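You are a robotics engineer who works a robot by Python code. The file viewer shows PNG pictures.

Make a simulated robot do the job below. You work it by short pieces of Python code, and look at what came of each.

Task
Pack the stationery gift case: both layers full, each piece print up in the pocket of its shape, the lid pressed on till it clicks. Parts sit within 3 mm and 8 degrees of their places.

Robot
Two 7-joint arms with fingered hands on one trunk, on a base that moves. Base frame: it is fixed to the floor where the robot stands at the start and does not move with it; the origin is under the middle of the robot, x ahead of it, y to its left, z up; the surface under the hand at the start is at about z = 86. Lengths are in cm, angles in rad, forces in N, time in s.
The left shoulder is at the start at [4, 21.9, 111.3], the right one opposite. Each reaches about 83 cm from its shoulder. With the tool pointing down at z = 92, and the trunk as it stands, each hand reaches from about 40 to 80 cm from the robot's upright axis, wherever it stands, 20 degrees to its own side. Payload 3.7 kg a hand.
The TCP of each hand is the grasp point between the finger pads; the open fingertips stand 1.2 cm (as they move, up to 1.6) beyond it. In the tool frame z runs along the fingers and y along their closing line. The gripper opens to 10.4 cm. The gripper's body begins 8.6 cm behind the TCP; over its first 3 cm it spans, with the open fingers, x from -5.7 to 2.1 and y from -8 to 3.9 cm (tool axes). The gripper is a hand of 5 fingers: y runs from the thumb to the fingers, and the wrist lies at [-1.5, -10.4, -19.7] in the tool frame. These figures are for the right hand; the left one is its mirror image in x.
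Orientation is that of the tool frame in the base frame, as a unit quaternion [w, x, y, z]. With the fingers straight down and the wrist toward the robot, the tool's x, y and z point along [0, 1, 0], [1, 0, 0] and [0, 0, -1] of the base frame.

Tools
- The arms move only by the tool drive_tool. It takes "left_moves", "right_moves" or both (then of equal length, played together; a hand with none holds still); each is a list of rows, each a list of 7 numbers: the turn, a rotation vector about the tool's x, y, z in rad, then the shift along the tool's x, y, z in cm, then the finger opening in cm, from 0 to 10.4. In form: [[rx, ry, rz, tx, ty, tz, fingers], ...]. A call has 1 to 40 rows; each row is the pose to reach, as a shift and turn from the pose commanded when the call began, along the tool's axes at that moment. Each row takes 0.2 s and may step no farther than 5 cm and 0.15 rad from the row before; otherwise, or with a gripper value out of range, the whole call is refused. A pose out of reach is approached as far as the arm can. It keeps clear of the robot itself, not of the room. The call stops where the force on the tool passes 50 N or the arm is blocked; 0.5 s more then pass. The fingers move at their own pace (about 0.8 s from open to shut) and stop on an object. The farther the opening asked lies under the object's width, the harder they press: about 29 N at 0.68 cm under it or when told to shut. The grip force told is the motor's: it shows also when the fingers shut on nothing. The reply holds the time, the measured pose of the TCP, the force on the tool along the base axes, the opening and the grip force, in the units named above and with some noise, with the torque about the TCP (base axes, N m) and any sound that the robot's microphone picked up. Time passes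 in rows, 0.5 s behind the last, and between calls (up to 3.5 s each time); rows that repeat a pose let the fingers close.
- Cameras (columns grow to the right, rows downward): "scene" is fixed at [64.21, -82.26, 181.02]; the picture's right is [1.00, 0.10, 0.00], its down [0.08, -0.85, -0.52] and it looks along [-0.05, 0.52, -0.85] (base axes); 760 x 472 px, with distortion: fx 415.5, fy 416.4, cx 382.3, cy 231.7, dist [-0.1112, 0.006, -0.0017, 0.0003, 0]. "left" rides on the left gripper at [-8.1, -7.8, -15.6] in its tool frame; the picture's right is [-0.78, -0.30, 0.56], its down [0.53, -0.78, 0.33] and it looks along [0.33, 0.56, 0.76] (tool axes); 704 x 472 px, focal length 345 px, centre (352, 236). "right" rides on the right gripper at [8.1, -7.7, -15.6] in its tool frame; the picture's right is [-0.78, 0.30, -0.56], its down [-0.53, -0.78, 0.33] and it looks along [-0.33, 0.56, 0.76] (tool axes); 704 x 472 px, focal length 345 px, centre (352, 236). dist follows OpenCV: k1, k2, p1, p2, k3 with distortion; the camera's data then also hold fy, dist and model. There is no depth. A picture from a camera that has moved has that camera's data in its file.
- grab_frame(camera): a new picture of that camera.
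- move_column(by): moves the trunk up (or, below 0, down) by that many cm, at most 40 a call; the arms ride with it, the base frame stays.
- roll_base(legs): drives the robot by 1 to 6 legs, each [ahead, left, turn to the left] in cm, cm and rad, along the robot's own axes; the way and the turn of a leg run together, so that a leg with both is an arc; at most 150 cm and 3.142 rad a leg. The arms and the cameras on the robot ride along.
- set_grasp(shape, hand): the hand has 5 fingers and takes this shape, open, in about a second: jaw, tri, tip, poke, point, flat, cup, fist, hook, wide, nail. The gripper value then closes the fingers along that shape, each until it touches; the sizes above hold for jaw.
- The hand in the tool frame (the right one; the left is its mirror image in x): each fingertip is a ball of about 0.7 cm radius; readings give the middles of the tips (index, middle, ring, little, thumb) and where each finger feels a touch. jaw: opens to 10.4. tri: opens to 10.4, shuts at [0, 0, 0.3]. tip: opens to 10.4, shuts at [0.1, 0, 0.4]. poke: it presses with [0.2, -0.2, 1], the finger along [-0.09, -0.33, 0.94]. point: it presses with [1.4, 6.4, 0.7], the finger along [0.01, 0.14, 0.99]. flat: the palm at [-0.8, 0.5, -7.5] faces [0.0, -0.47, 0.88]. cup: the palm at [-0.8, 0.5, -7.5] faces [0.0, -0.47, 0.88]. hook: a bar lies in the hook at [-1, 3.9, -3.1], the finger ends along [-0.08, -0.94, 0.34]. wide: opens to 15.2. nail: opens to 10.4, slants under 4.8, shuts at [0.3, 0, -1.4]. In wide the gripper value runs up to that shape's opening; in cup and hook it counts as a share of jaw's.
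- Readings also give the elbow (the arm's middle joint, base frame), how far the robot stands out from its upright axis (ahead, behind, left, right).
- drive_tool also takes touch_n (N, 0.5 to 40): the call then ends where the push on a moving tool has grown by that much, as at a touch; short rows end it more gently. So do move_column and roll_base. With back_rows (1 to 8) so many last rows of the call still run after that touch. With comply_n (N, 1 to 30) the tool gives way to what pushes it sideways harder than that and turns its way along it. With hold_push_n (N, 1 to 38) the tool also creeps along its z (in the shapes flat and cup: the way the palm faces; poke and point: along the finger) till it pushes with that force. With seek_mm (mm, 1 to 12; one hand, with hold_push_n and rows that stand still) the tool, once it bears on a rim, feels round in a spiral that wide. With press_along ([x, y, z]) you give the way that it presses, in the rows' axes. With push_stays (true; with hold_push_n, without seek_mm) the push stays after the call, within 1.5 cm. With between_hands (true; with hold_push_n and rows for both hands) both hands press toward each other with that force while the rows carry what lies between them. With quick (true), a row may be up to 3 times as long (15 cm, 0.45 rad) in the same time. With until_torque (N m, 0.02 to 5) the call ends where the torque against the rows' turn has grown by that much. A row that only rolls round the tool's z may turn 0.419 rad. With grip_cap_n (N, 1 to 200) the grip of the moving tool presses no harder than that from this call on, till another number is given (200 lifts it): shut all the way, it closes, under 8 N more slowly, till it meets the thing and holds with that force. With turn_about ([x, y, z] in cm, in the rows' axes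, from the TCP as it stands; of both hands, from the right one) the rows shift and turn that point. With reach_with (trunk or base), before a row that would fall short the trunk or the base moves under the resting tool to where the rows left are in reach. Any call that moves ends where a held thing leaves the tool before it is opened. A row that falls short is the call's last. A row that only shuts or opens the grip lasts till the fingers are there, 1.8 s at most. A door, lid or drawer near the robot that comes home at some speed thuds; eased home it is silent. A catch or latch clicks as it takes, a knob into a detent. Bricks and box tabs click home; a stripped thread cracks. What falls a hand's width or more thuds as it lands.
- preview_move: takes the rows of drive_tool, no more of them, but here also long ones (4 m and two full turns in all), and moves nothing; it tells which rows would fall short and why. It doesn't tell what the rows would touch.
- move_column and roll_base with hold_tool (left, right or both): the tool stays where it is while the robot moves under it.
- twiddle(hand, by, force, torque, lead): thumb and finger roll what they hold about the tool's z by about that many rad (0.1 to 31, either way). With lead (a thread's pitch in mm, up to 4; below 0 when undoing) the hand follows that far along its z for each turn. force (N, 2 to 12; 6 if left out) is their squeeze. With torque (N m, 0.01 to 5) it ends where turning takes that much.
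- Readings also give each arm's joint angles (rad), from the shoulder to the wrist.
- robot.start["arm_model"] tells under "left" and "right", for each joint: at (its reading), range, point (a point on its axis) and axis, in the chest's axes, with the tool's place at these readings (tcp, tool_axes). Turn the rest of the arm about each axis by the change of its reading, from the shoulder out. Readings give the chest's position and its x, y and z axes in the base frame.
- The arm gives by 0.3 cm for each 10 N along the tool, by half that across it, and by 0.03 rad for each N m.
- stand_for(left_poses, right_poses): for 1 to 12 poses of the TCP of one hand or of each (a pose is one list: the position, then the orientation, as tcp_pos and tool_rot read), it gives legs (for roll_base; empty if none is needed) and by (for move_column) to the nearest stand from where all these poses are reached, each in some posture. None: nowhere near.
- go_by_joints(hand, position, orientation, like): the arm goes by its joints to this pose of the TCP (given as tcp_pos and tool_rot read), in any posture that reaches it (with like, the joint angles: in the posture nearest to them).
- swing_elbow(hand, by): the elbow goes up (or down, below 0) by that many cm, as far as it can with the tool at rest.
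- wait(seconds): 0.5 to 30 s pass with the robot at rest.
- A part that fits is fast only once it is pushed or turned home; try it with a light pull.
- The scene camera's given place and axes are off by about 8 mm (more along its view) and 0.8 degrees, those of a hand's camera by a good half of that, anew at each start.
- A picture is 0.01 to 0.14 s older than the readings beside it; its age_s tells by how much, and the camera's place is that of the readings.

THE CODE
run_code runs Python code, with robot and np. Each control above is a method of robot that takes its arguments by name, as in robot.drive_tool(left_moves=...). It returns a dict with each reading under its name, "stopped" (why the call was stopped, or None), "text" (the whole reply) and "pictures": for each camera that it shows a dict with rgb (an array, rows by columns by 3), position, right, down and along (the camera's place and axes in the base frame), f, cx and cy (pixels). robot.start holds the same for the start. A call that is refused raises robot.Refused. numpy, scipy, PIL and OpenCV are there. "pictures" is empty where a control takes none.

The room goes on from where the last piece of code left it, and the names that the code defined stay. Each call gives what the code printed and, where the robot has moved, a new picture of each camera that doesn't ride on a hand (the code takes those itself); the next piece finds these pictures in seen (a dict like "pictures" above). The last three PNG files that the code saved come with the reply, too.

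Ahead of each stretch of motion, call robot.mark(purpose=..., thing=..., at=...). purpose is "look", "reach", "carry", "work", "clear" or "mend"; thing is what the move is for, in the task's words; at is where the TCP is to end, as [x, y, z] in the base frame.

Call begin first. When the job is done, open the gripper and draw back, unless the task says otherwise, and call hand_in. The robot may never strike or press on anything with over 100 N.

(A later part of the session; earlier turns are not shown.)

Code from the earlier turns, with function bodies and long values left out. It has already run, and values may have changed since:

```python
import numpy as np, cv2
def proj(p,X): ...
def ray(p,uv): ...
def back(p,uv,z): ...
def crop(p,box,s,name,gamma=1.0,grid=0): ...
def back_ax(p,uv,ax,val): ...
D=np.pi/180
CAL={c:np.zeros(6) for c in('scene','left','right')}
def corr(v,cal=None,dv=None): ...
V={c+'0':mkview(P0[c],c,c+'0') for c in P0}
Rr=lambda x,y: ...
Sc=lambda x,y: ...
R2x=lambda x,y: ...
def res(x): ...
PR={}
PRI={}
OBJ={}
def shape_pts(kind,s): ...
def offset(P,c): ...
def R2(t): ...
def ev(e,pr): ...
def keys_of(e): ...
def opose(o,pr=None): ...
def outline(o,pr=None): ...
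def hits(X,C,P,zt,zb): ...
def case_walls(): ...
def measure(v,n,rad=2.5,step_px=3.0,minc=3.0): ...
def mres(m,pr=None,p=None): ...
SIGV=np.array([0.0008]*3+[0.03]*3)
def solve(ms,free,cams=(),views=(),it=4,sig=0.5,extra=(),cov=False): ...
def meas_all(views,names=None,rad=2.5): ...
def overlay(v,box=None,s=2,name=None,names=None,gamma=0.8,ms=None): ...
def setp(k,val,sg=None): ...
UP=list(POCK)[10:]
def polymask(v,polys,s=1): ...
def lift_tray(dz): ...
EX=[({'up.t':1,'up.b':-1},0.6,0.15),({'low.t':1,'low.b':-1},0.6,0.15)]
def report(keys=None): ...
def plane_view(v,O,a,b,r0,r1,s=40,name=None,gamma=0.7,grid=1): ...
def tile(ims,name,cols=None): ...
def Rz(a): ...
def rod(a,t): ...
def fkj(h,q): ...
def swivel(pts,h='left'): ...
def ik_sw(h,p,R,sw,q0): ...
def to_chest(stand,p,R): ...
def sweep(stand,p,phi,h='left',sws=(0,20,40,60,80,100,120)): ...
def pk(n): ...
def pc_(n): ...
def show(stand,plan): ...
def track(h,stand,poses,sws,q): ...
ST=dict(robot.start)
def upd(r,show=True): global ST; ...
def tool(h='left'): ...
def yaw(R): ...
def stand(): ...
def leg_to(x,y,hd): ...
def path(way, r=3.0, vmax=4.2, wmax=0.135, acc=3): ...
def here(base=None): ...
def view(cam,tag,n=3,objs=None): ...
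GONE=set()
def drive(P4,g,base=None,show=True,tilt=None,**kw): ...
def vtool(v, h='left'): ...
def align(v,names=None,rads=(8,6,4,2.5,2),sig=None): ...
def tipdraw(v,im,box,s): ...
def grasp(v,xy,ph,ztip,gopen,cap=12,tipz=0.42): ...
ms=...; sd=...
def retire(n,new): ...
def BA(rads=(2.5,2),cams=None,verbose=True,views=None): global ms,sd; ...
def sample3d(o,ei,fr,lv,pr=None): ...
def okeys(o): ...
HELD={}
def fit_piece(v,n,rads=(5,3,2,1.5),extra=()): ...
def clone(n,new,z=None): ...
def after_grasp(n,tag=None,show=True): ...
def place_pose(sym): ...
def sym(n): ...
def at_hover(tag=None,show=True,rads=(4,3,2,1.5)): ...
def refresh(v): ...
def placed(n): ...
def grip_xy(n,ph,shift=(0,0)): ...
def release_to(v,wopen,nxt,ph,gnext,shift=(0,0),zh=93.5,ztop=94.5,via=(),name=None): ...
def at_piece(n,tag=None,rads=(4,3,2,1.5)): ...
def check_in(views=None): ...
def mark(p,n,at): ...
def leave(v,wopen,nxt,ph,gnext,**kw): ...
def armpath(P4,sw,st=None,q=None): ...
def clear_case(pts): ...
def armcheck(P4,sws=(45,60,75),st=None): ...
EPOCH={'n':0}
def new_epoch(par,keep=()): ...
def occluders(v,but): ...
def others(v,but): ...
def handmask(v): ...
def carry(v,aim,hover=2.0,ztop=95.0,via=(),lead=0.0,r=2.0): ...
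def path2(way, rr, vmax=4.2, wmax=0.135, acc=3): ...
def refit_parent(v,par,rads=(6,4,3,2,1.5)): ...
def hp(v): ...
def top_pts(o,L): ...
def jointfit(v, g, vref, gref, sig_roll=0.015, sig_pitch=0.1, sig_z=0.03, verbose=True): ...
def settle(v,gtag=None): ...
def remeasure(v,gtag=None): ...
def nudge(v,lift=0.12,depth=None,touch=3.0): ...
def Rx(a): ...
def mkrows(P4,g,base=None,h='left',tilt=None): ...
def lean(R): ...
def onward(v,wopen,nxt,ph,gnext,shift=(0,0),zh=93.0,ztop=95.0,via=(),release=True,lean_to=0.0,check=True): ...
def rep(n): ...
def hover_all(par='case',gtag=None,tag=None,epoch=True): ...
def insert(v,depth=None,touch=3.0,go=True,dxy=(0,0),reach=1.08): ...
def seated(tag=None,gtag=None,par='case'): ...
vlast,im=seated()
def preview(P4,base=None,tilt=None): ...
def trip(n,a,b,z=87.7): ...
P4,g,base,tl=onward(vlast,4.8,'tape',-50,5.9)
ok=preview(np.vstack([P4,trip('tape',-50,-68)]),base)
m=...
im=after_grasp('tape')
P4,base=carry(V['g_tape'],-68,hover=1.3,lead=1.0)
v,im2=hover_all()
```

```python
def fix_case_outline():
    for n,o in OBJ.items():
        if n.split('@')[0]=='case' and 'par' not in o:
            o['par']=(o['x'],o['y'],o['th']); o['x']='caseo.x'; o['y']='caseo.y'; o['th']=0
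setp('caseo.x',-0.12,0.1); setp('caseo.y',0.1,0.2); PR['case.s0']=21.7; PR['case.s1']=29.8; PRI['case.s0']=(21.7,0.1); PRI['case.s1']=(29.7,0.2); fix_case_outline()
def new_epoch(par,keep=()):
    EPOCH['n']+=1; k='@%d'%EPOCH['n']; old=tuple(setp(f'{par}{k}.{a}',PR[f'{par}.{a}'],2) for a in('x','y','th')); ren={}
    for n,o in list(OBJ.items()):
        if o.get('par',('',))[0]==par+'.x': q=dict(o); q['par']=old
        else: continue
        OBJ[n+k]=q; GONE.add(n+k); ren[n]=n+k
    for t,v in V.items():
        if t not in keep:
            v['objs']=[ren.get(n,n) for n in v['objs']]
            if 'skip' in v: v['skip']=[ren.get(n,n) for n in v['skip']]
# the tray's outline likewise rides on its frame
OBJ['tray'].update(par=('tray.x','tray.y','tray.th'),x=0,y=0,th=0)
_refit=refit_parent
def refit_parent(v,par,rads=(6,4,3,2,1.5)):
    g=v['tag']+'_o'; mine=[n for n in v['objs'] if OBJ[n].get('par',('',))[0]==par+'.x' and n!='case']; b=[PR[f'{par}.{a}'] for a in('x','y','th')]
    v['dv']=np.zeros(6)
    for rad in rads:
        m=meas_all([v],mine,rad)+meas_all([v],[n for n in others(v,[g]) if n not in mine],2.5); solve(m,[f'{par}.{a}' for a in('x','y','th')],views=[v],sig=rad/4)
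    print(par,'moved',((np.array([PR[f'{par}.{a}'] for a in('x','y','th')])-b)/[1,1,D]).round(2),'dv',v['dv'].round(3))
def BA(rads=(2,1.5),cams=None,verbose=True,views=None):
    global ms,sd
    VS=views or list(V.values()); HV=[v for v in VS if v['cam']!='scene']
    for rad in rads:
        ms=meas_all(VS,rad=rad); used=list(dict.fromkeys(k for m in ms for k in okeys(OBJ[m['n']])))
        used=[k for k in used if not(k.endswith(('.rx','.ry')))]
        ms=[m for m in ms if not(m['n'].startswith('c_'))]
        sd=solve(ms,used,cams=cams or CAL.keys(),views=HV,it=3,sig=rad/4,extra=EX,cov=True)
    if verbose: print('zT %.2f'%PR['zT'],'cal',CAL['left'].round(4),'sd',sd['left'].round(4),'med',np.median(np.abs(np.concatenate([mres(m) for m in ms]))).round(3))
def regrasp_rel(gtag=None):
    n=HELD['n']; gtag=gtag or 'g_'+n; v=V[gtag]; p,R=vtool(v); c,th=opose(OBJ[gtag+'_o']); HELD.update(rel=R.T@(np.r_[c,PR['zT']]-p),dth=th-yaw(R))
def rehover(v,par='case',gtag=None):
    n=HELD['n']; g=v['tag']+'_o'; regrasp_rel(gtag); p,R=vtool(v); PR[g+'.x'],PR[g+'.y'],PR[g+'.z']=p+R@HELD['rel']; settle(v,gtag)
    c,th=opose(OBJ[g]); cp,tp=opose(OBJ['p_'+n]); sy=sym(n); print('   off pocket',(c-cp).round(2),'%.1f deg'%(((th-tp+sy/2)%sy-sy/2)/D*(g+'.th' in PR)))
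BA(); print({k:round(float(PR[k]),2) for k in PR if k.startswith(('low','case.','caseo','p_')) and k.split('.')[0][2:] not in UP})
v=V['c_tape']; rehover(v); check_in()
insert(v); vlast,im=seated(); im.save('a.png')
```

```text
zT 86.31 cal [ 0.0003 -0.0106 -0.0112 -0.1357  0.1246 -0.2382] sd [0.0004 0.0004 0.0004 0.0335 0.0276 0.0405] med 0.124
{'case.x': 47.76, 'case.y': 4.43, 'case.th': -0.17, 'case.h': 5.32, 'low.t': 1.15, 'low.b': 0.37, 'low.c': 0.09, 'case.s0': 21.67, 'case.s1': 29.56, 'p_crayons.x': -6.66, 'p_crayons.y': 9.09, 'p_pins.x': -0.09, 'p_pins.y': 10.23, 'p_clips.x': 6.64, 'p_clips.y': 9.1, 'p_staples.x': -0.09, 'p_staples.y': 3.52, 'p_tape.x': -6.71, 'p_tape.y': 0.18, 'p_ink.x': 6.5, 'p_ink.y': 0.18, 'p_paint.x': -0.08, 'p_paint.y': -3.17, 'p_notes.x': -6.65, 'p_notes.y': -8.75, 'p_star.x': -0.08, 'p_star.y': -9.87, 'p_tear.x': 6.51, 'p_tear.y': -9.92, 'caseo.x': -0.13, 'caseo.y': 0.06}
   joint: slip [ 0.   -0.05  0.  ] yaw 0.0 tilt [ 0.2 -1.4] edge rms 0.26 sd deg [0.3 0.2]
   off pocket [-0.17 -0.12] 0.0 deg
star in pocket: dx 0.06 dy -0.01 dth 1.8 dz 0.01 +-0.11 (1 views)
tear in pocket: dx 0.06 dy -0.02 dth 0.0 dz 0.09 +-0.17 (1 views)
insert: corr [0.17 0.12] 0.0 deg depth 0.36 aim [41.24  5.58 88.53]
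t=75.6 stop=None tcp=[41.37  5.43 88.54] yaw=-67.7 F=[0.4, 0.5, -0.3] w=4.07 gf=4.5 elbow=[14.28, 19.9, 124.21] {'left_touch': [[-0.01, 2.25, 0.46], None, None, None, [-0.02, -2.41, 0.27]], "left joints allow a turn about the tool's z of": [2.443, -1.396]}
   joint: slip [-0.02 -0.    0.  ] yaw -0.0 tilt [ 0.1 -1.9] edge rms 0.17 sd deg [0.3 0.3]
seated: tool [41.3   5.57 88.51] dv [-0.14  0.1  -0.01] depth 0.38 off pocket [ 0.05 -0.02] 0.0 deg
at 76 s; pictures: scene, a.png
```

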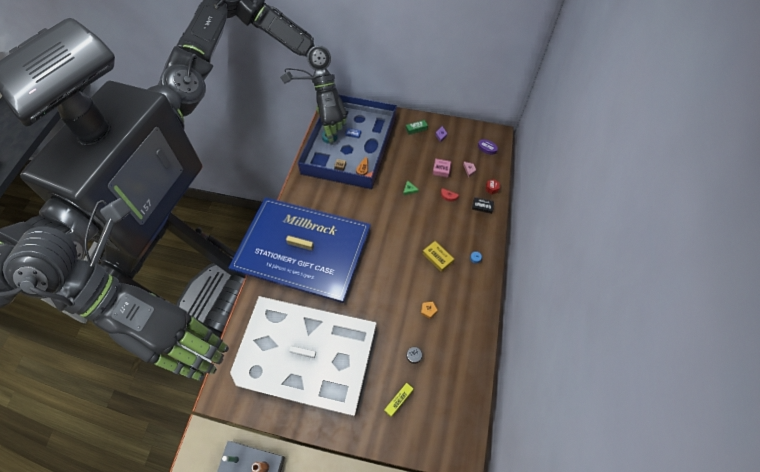

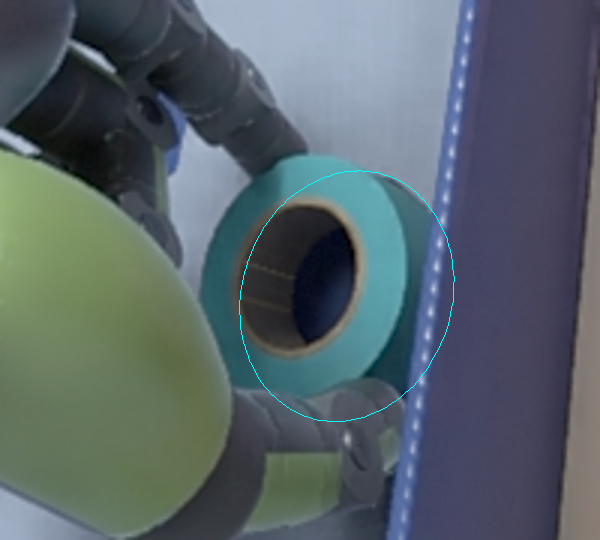

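```python
def next_piece(wopen,n,a,b,gopen,shift=(0,0),zh=93.0,check=True,**kw):
    global v,m
    P4,g,base,tl=onward(vlast,wopen,n,a,gopen,shift=shift,zh=zh,**kw)
    ok=preview(np.vstack([P4,trip(n,a,b)]) if check else P4,base)
    if not ok: return
    mark('reach',n,[*P4[-1,:2],87.7]); drive(P4,g,base,tilt=tl)
    if 'n' in HELD: placed(HELD['n'])
    HELD.clear(); print(ST['left_joint angles'])
    v,m=at_piece(n); u=proj(corr(v),np.r_[pc_(n),87.5]); return overlay(v,(u[0]-130,u[1]-110,u[0]+130,u[1]+110),2.5,'a.png',ms=m)
next_piece(5.1,'notes',-7.5,-99.8,5.9)
```

```text
preview: every row is in reach
t=80.4 stop=None tcp=[75.66 -3.06 92.75] yaw=-7.5 F=[-0.4, 0.0, 0.0] w=5.92 gf=0.0 elbow=[37.08, 6.05, 109.9] {"left joints allow a turn about the tool's z of": [0.698, -1.396]}
[1.101, 0.864, -0.845, 1.011, 1.03, -1.066, 0.157]
over notes : tool [75.64 -3.02 92.69] dv [0.02 0.01 0.08] piece [75.68 -3.05] -7.5 change [-0.02  0.01] 0.0 rms 0.18 n=106 swivel 64
at 80 s; pictures: scene, a.png
```

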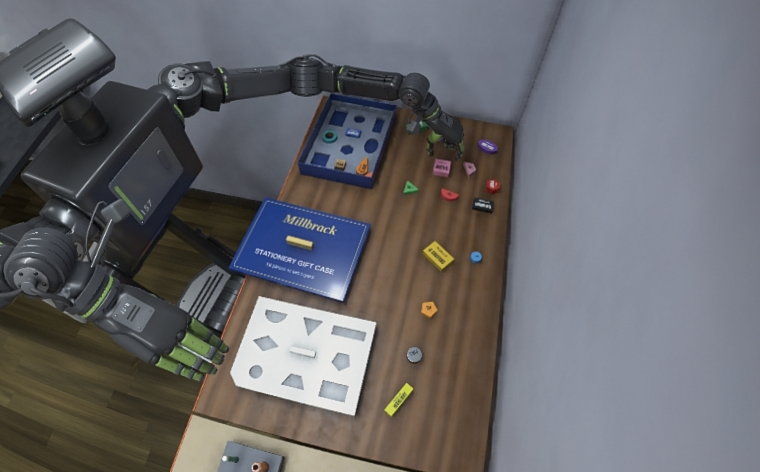

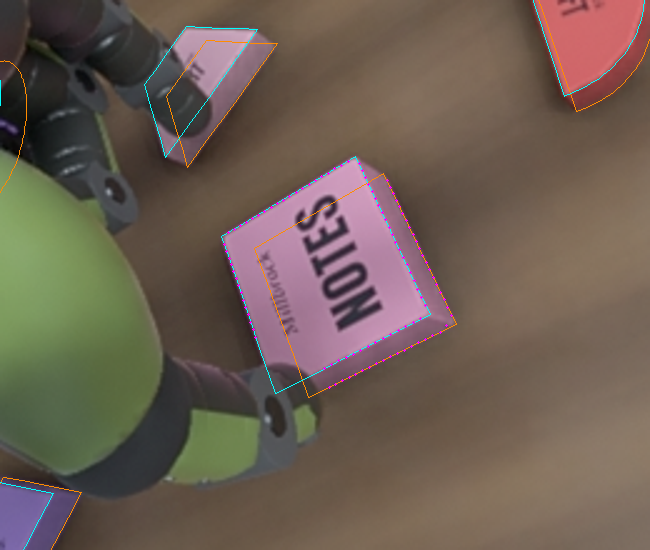

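```python
def fetch(n,ph,ztip,gopen,aim,wmin,shift=(0,0),par='case',cap=5,**kw):
    global v
    grasp(V['h_'+n],grip_xy(n,ph,shift),ph,ztip,gopen,cap=cap,tipz=0.36)
    HELD.clear(); im=after_grasp(n); im.save('a.png')
    assert ST['left_grip_width']>wmin
    kw.setdefault('hover',1.3); P4,base=carry(V['g_'+n],aim,**kw)
    mark('carry',n,[*P4[-1,:2],P4[-1,2]-kw['hover']-0.3]); drive(P4,0,base); print(ST['left_joint angles'])
    v,im2=hover_all(par); im2.save('a.png')
fetch('notes',PR['notes.th'],1.2,5.9,-99.8,4.0)
```

```text
t=83.0 stop=None tcp=[75.65 -3.14 87.97] yaw=-7.5 F=[0.3, -0.6, 0.7] w=4.11 gf=5.4 elbow=[36.49, 5.16, 107.61] {'left_mean force': [0.19, 0.06, -0.24], 'left_touch': [[0.07, 2.16, 0.4], None, None, None, [0.03, -2.41, 0.27]], "left joints allow a turn about the tool's z of": [0.524, -1.396]}
aim [75.68 -3.05 87.87 -0.13] tips [0.06, 2.69, 0.44] [-0.02, -3.03, 0.34]
grasp: tool [75.64 -3.07 87.86] moved [-0.08 -0.  ] turned -0.2 rel [ 0.01 -0.05  1.56] dth -0.2 rms 0.25 n=79
t=87.3 stop=None tcp=[39.71 -3.12 90.36] yaw=-99.4 F=[-0.5, -0.4, -1.2] w=4.11 gf=5.0 elbow=[18.65, 19.06, 122.23] {'left_touch': [[0.02, 2.22, 0.36], None, None, None, [0.04, -2.45, 0.33]], "left joints allow a turn about the tool's z of": [2.443, -1.571]}
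[0.511, 1.74, -0.915, 1.97, 2.283, -1.002, -1.541]
case moved [-0.07  0.02 -0.14] dv [ 0.001 -0.002 -0.001 -0.048 -0.021 -0.039]
   joint: slip [-0.01 -0.02  0.  ] yaw 0.5 tilt [-0.2 -0.5] edge rms 0.54 sd deg [0.1 0.1 0.1]
   pocket edge n=32 mean 0.04 rms 0.20
   tool [39.6  -3.19 90.38] off pocket [-0.05 -0.07] 0.6 deg depth -1.37
at 87 s; pictures: scene, a.png
```

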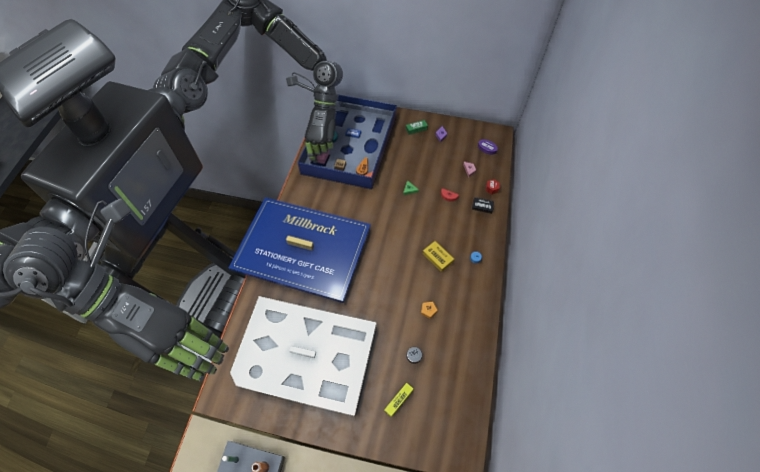

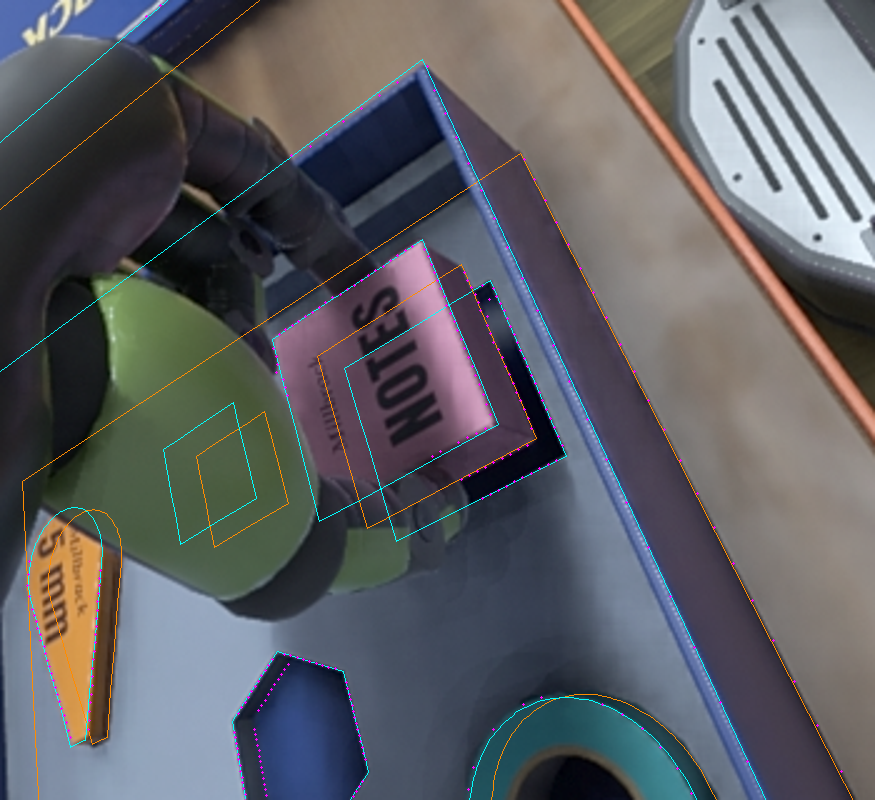

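```python
HELD['dth_h']=(HELD['dth_h']+HELD['dth'])/2
insert(V['c_notes']); vlast,im=seated(); im.save('a.png')
# the ledge along the short wall
v=V['c_notes']; c=corr(v); Rc=R2(PR['case.th']); O=np.array([PR['case.x'],PR['case.y']])
u=proj(c,vtool(v)[0]); box=(int(u[0]-150),int(u[1]-150)); T=lambda x,y:np.array([box[0]+x/2.5-.5,box[1]+y/2.5-.5])
def on_y(uv,ly):
    d=ray(c,uv); a=Rc.T@(c['position'][:2]-O); dd=Rc.T@d[:2]; t=(ly-a[1])/dd[1]; return (a+dd*t).round(2),(c['position'][2]+d[2]*t-PR['zT']).round(2)
def on_z(uv,z):
    X=back(c,uv,PR['zT']+z); return (Rc.T@(X[:2]-O)).round(2)
print('wall/ledge top',on_y(T(400,172),-14.45),'ledge edge',[on_z(T(407,187),z) for z in(2.8,3,3.2)],'ledge foot',on_z(T(430,210),1.15))
```

```text
insert: corr [0.05 0.06] -0.3 deg depth 0.48 aim [39.66 -3.13 88.53]
t=88.8 stop=None tcp=[39.8  -3.04 88.51] yaw=-99.4 F=[-0.2, -0.1, 0.2] w=4.11 gf=5.5 elbow=[19.57, 19.11, 121.22] {'left_touch': [[0.0, 2.17, 0.42], None, None, None, [-0.06, -2.34, 0.34]], "left joints allow a turn about the tool's z of": [2.443, -1.571]}
   joint: slip [0.02 0.01 0.01] yaw 0.6 tilt [ 0.4 -0.3] edge rms 0.78 sd deg [0.1 0.1 0.1]
seated: tool [39.72 -3.12 88.56] dv [ 0.1  -0.11 -0.1 ] depth 0.45 off pocket [0.08 0.01] 0.9 deg
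wall/ledge top (array([ -8.44, -14.45]), np.float64(2.69)) ledge edge [array([ -8.51, -13.83]), array([ -8.58, -13.67]), array([ -8.66, -13.52])] ledge foot [ -8.27 -13.99]
at 89 s; pictures: scene, a.png
```

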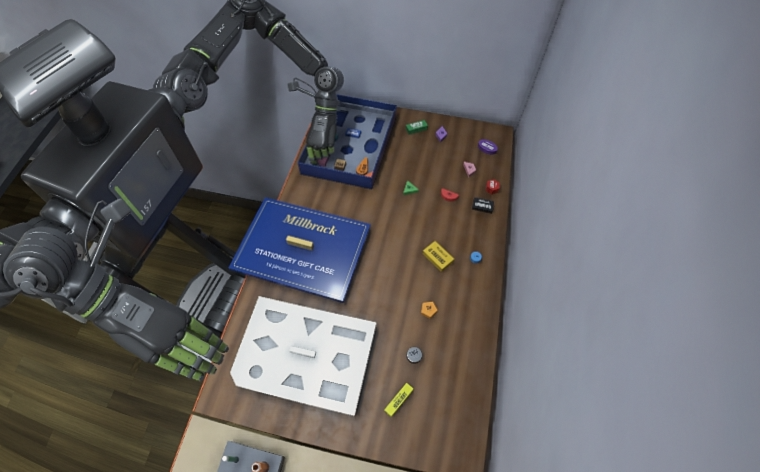

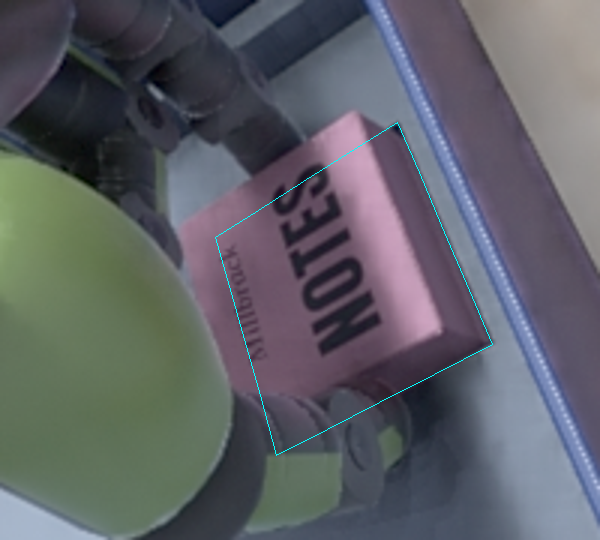

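```python
im=next_piece(5.1,'clips',25.6,80,7.6)
```

```text
preview: every row is in reach
t=94.5 stop=None tcp=[67.84 12.59 92.9 ] yaw=25.3 F=[-0.3, 0.7, -0.1] w=7.73 gf=0.1 elbow=[28.61, 13.26, 108.86] {"left joints allow a turn about the tool's z of": [1.222, -1.396]}
[0.696, 1.148, -0.473, 1.309, 0.787, -1.223, 0.688]
over clips : tool [67.75 12.64 92.91] dv [ 0.07  0.   -0.  ] piece [67.61 12.81] 25.5 change [-0.02  0.04] -0.1 rms 0.22 n=81 swivel 67
at 95 s; pictures: scene, a.png
```

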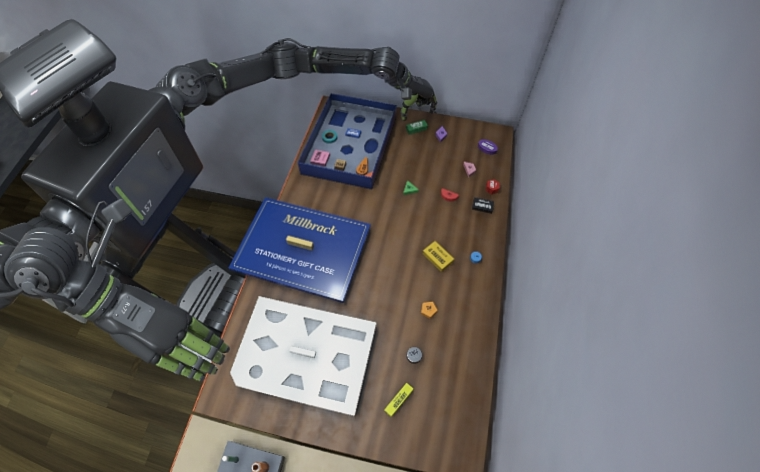

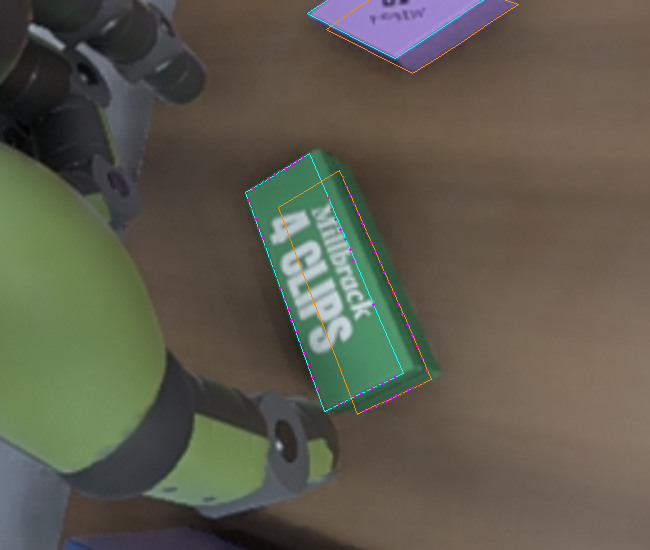

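```python
PR['clips.s1']=2.6; PRI['clips.s1']=(2.6,0.05); d=R2(PR['clips.th'])@[0,-0.16]; PR['clips.x']+=d[0]; PR['clips.y']+=d[1]; PR['p_clips.x']=6.5
for t in('scene0','scene1','right0'): V[t].setdefault('skip',[]).extend(['clips']+[n for n in V[t]['objs'] if n.startswith('p_clips')])
BA((2,1.5)); rep('clips'); print(PR['p_clips.x'],PR['p_clips.y'])
def look(n,tags,r=55,s=3.5):
    ims=[]
    for t in tags:
        v=V[t]; k=[q for q in v['objs'] if q.split('@')[0]==n][0]; P,zt,zb=outline(OBJ[k]); u=proj(corr(v),np.r_[P.mean(0),zt]); ims.append(overlay(v,(u[0]-r,u[1]-r,u[0]+r,u[1]+r),s,None,[k],gamma=0.65))
    return ims
tile(look('clips',['h_clips','left0','h_star','g_star'])+look('p_clips',['left0','c_tear','c_tape','left1']),'a.png',4)
```

```text
zT 86.31 cal [ 0.0006 -0.0111 -0.0112 -0.1138  0.1506 -0.2543] sd [0.0004 0.0003 0.0004 0.0315 0.0248 0.0396] med 0.125
clips s0=6.36 s1=2.56 x=67.66 y=12.67 th=25.63 h=1.86
6.493583199349102 9.095216919875973
at 95 s; pictures: a.png
```

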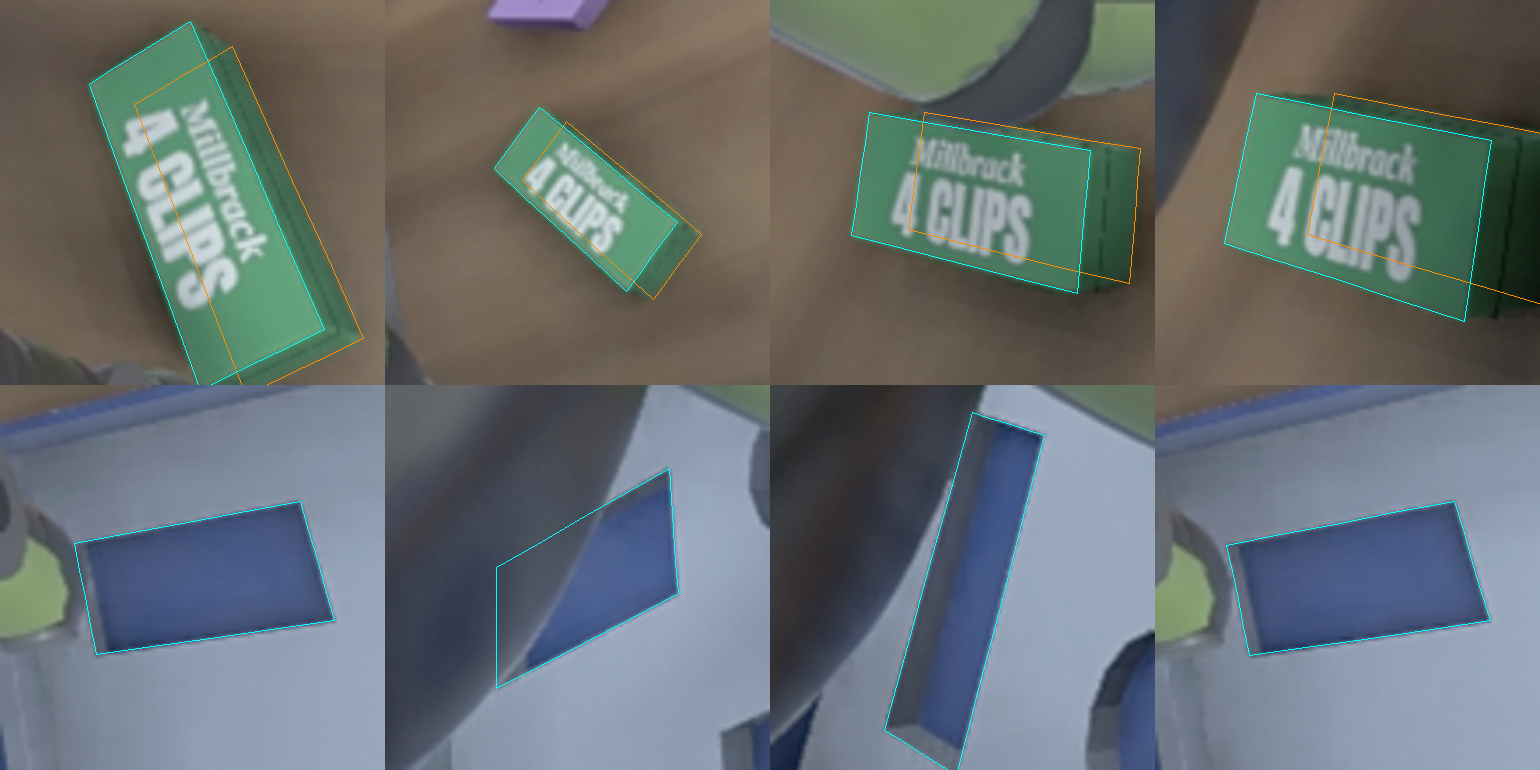

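```python
fit_piece(V['h_clips'],'clips',rads=(1.5,))
fetch('clips',PR['clips.th'],1.2,7.6,80,5.7)
```

```text
t=97.9 stop=None tcp=[67.67 12.62 87.8 ] yaw=25.2 F=[-0.4, -0.3, -0.2] w=6.31 gf=5.7 elbow=[28.79, 13.06, 107.0] {'left_mean force': [-0.05, -0.02, 0.17], 'left_touch': [[0.1, 3.32, 0.37], None, None, None, [-0.06, -3.12, 0.23]], "left joints allow a turn about the tool's z of": [1.222, -1.396]}
aim [67.66 12.67 87.87  0.45] tips [0.01, 3.83, 0.42] [0.02, -3.73, 0.3]
grasp: tool [67.61 12.64 87.83] moved [ 0.05 -0.06] turned -0.4 rel [-0.08  0.07  1.52] dth -0.2 rms 0.25 n=81
t=101.1 stop=None tcp=[55.67 12.28 90.25] yaw=80.7 F=[-0.1, 0.2, -0.6] w=6.31 gf=5.6 elbow=[26.03, 14.99, 108.33] {'left_touch': [[0.0, 3.31, 0.39], None, None, None, [0.0, -3.08, 0.32]], "left joints allow a turn about the tool's z of": [1.396, -1.571]}
[0.475, 1.208, -0.442, 1.677, 0.637, -1.855, 1.806]
case moved [ 0.2  -0.1  -0.06] dv [-0.    -0.     0.001  0.036  0.049 -0.017]
   joint: slip [-0.03  0.01  0.  ] yaw 0.3 tilt [ 0.2 -0. ] edge rms 0.30 sd deg [0.  0.1 0.1]
   pocket edge n=33 mean -0.02 rms 0.09
   tool [55.52 12.25 90.28] off pocket [-0.15  0.02] 0.5 deg depth -1.31
at 101 s; pictures: scene, a.png
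```

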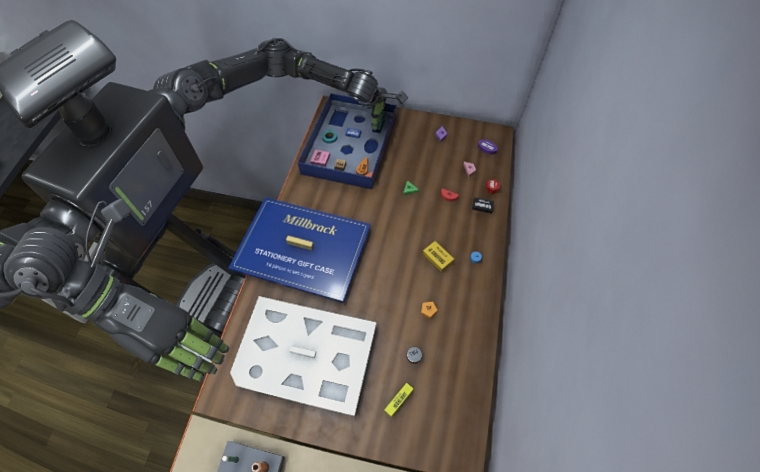

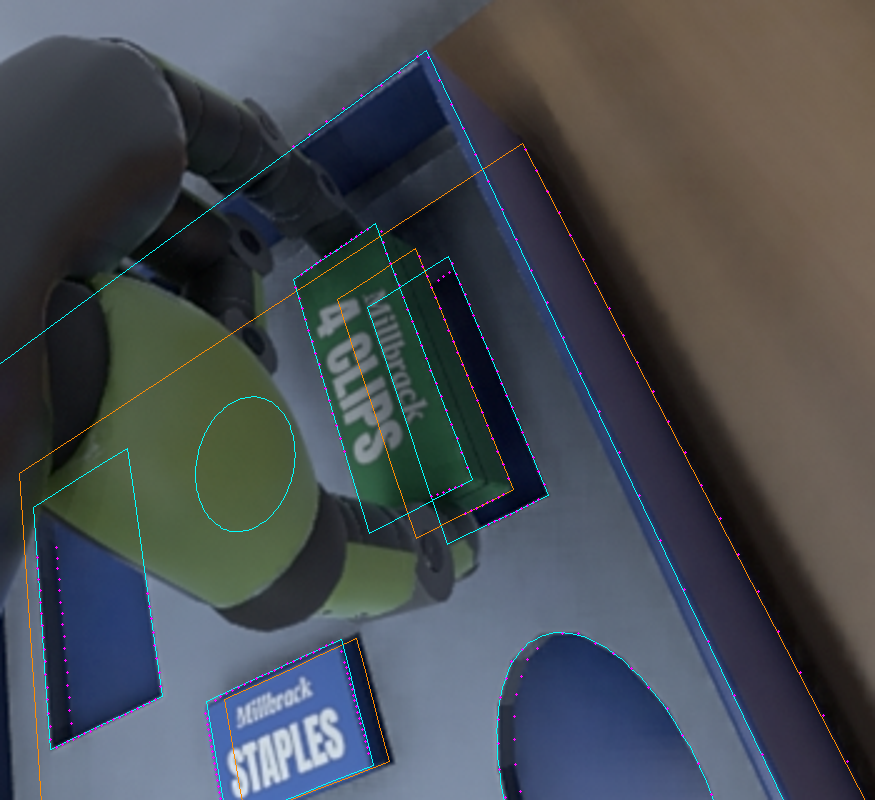

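```python
insert(V['c_clips']); vlast,im=seated(); im.save('a.png')
```

```text
insert: corr [ 0.15 -0.03] -0.5 deg depth 0.44 aim [55.67 12.22 88.53]
t=102.6 stop=None tcp=[55.71 12.18 88.52] yaw=80.1 F=[0.0, 0.0, -0.2] w=6.31 gf=5.2 elbow=[25.76, 14.97, 107.78] {'left_touch': [[0.0, 3.24, 0.4], None, None, None, [0.02, -3.09, 0.29]], "left joints allow a turn about the tool's z of": [1.396, -1.571]}
   joint: slip [-0.   -0.01 -0.  ] yaw -0.0 tilt [-0. -0.] edge rms 0.35 sd deg [0.1 0.1 0.1]
seated: tool [55.65 12.19 88.49] dv [ 0.03 -0.01  0.04] depth 0.48 off pocket [-0.02 -0.03] -0.0 deg
at 103 s; pictures: scene, a.png
```

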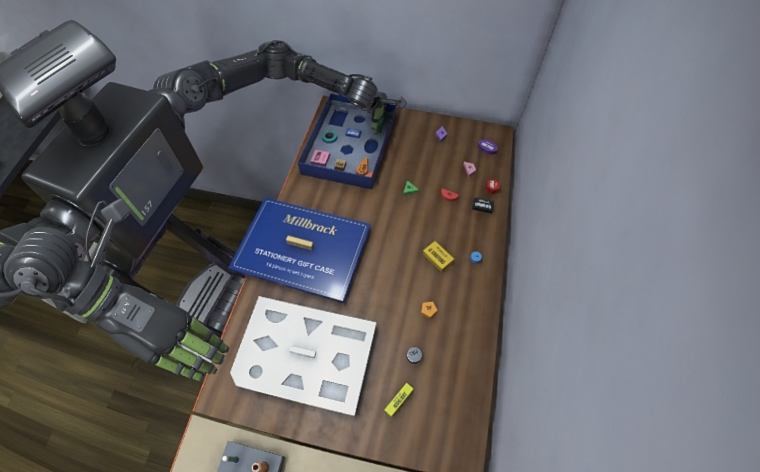

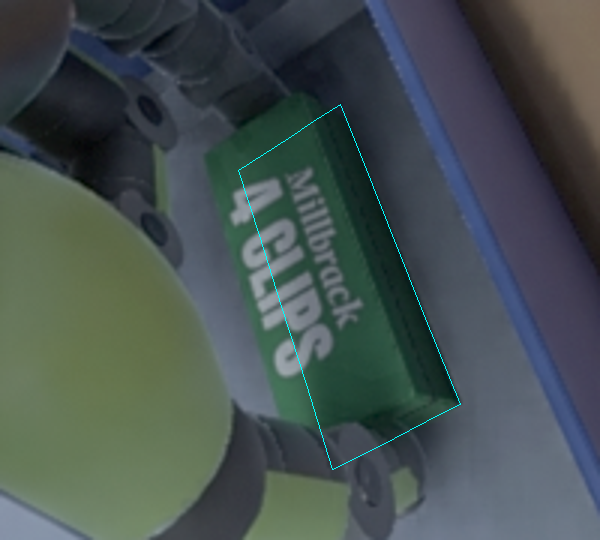

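```python
im=next_piece(6.8,'crayons',-44,80,8.2)
```

```text
preview: every row is in reach
t=108.2 stop=None tcp=[ 75.25 -32.22  93.01] yaw=-43.9 F=[0.2, 1.5, 0.0] w=8.49 gf=0.1 elbow=[42.19, -10.84, 109.81] {"left joints allow a turn about the tool's z of": [0.175, -1.396]}
[1.234, 0.305, -0.791, 0.728, 1.026, -1.107, -0.298]
over crayons : tool [ 75.12 -32.06  92.99] dv [-0.03 -0.    0.01] piece [ 74.98 -32.09] -44.0 change [-0.04  0.01] -0.0 rms 0.21 n=112 swivel 48
at 108 s; pictures: scene, a.png
```

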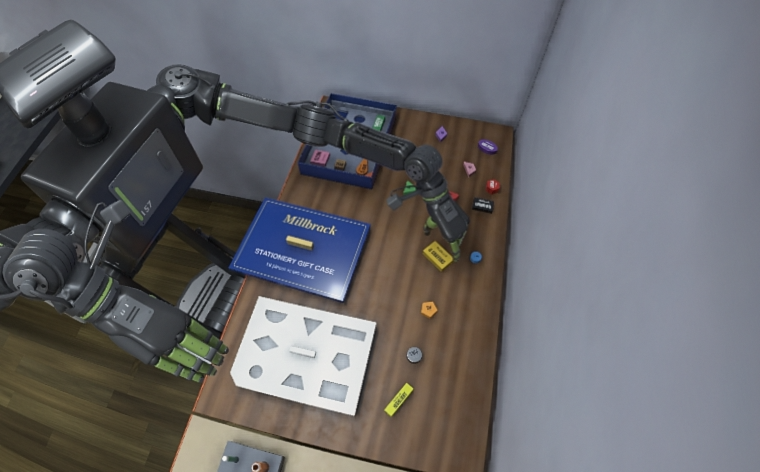

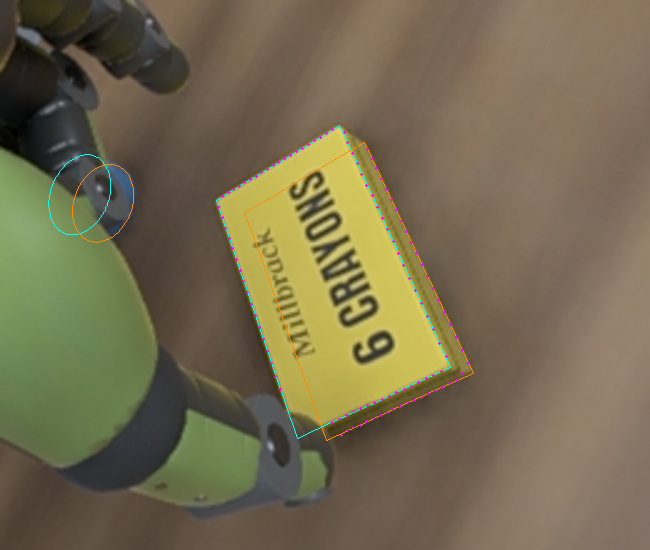

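```python
armcheck(path2([[75,-32,88,-44*D],[75,-32,94,-44*D],[*pk('crayons'),95,80*D],[*pk('crayons'),90,80*D]],[2,2]),(40,60))
fetch('crayons',PR['crayons.th'],1.05,8.2,80,6.3,hover=1.6)
```

```text
sw 40 clear 8.1 wall 18.2 ikerr 2.88 margin 0.00 (j6) j2max 0.82
  sw 60 clear 13.7 wall 13.5 ikerr 1.09 margin 0.00 (j6) j2max 1.09
t=111.2 stop=None tcp=[ 75.12 -32.11  87.62] yaw=-43.9 F=[0.6, 0.4, -0.5] w=6.83 gf=4.6 elbow=[41.28, -12.19, 107.7] {'left_mean force': [0.16, -0.08, 0.06], 'left_touch': [[0.0, 3.38, 0.32], None, None, None, [0.06, -3.6, 0.28]], "left joints allow a turn about the tool's z of": [0.175, -1.396]}
aim [ 74.98 -32.09  87.72  -0.77] tips [-0.02, 3.9, 0.33] [0.03, -4.17, 0.33]
grasp: tool [ 75.08 -32.07  87.71] moved [0.06 0.01] turned -0.1 rel [-0.04 -0.03  1.4 ] dth -0.3 rms 0.27 n=84
t=116.9 stop=None tcp=[42.93 14.69 90.6 ] yaw=80.4 F=[0.5, 1.0, -0.8] w=6.81 gf=4.6 elbow=[18.88, 18.82, 125.36] {'left_touch': [[0.0, 3.46, 0.39], None, None, None, [-0.04, -3.58, 0.3]], "left joints allow a turn about the tool's z of": [6.283, -0.873]}
[0.318, 1.838, -0.796, 2.122, 0.997, -1.421, 2.267]
case moved [-0.01  0.01 -0.06] dv [ 0.    -0.     0.    -0.019 -0.011 -0.025]
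   joint: slip [-0.01 -0.02 -0.02] yaw -0.1 tilt [ 0.4 -0.1] edge rms 0.38 sd deg [0. 0. 0.]
   pocket edge n=33 mean 0.03 rms 0.17
   tool [42.9  14.62 90.61] off pocket [0.11 0.06] -0.3 deg depth -1.77
at 117 s; pictures: scene, a.png
```

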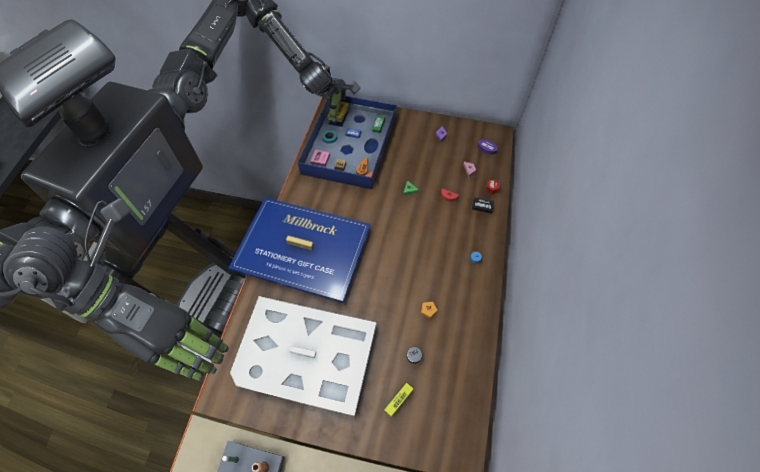

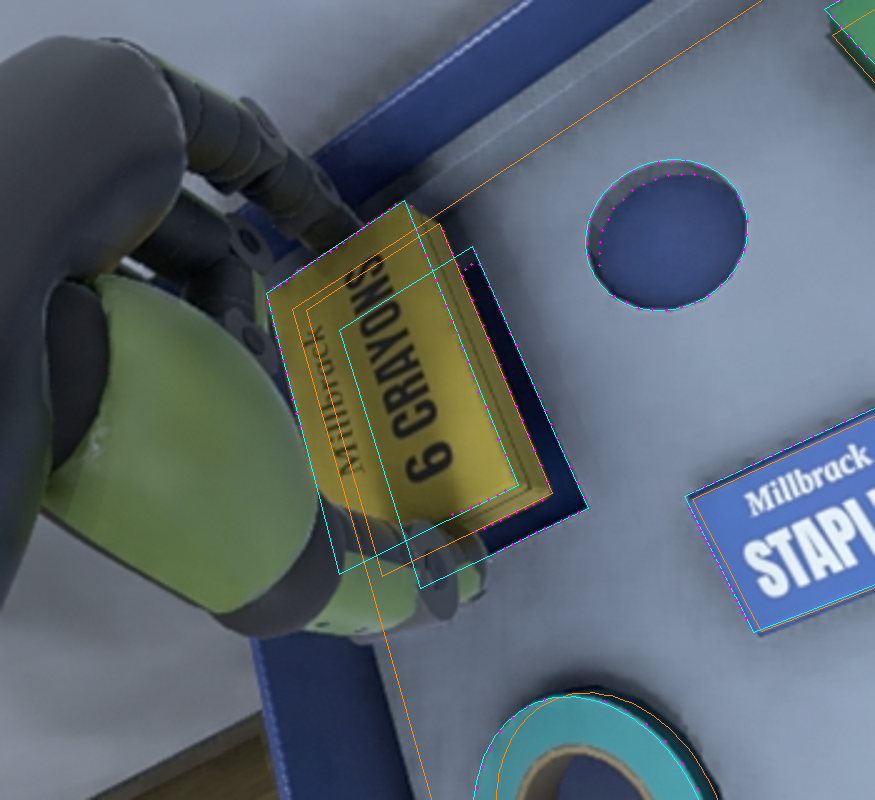

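```python
insert(V['c_crayons']); vlast,im=seated(); im.save('a.png')
```

```text
insert: corr [-0.12 -0.06] 0.3 deg depth 0.30 aim [42.78 14.55 88.53]
t=118.4 stop=None tcp=[42.86 14.58 88.54] yaw=80.4 F=[0.2, -0.5, -0.8] w=6.81 gf=5.1 elbow=[19.5, 18.9, 124.39] {'left_touch': [[0.05, 3.39, 0.47], None, None, None, [0.02, -3.57, 0.33]], "left joints allow a turn about the tool's z of": [6.283, -1.047]}
   joint: slip [0.01 0.   0.01] yaw 0.1 tilt [ 0.3 -0.5] edge rms 0.28 sd deg [0.1 0.1 0. ]
seated: tool [42.75 14.61 88.61] dv [-0.06 -0.03 -0.08] depth 0.22 off pocket [-0.04  0.06] -0.2 deg
at 118 s; pictures: scene, a.png
```

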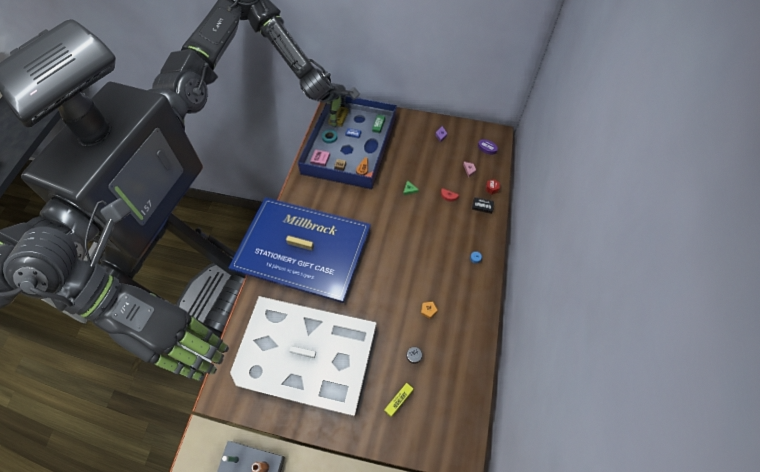

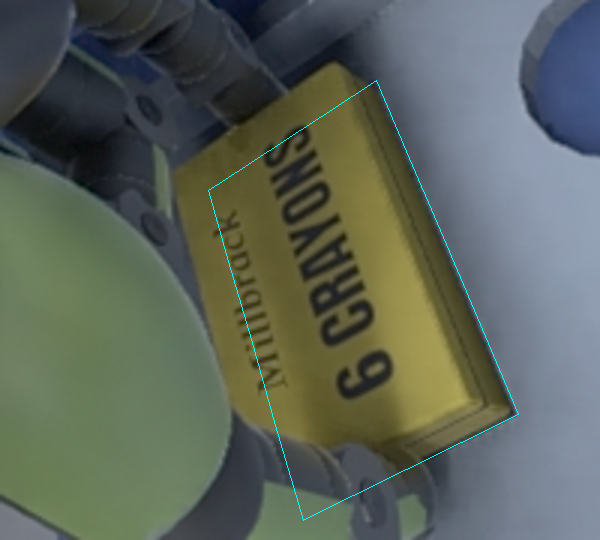

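```python
S=corr(V['scene0'])
for nm,uv,ax,val in [('skirting bottom',(200,197),2,0),('skirting bottom',(176,189),2,0),('table corner',(323,96),2,86.3),('table edge',(219,339),2,86.3),('table edge',(278,197),2,86.3),('far corner',(514,128),2,86.3),('far edge',(488,440),2,86.3)]:
    print(nm,back_ax(S,uv,ax,val).round(1))
print(corr(V['c_tape'])['position'],corr(V['c_staples'])['position'],corr(V['c_crayons'])['position'])
tile([crop(V['c_tape'],(0,0,704,472),1.2,None,0.55),crop(V['c_crayons'],(0,0,704,472),1.2,None,0.55)],'a.png')
vs=view('scene','tmp',8); del V['tmp']; crop(vs,(0,120,320,472),3,'b.png',0.55,20)
```

```text
skirting bottom [-44.2  38.4   0. ]
skirting bottom [-59.9  42.6   0. ]
table corner [36.  25.2 86.3]
table edge [ 24.2 -58.4  86.3]
table edge [ 29.9 -17.   86.3]
far corner [99.1 16.4 86.3]
far edge [ 86.8 -75.   86.3]
[ 30.5423493    9.85995095 105.90918273] [ 38.81994551   1.43951364 105.78823762] [ 49.62092737   5.41333522 106.35127083]
at 118 s; pictures: a.png, b.png
```

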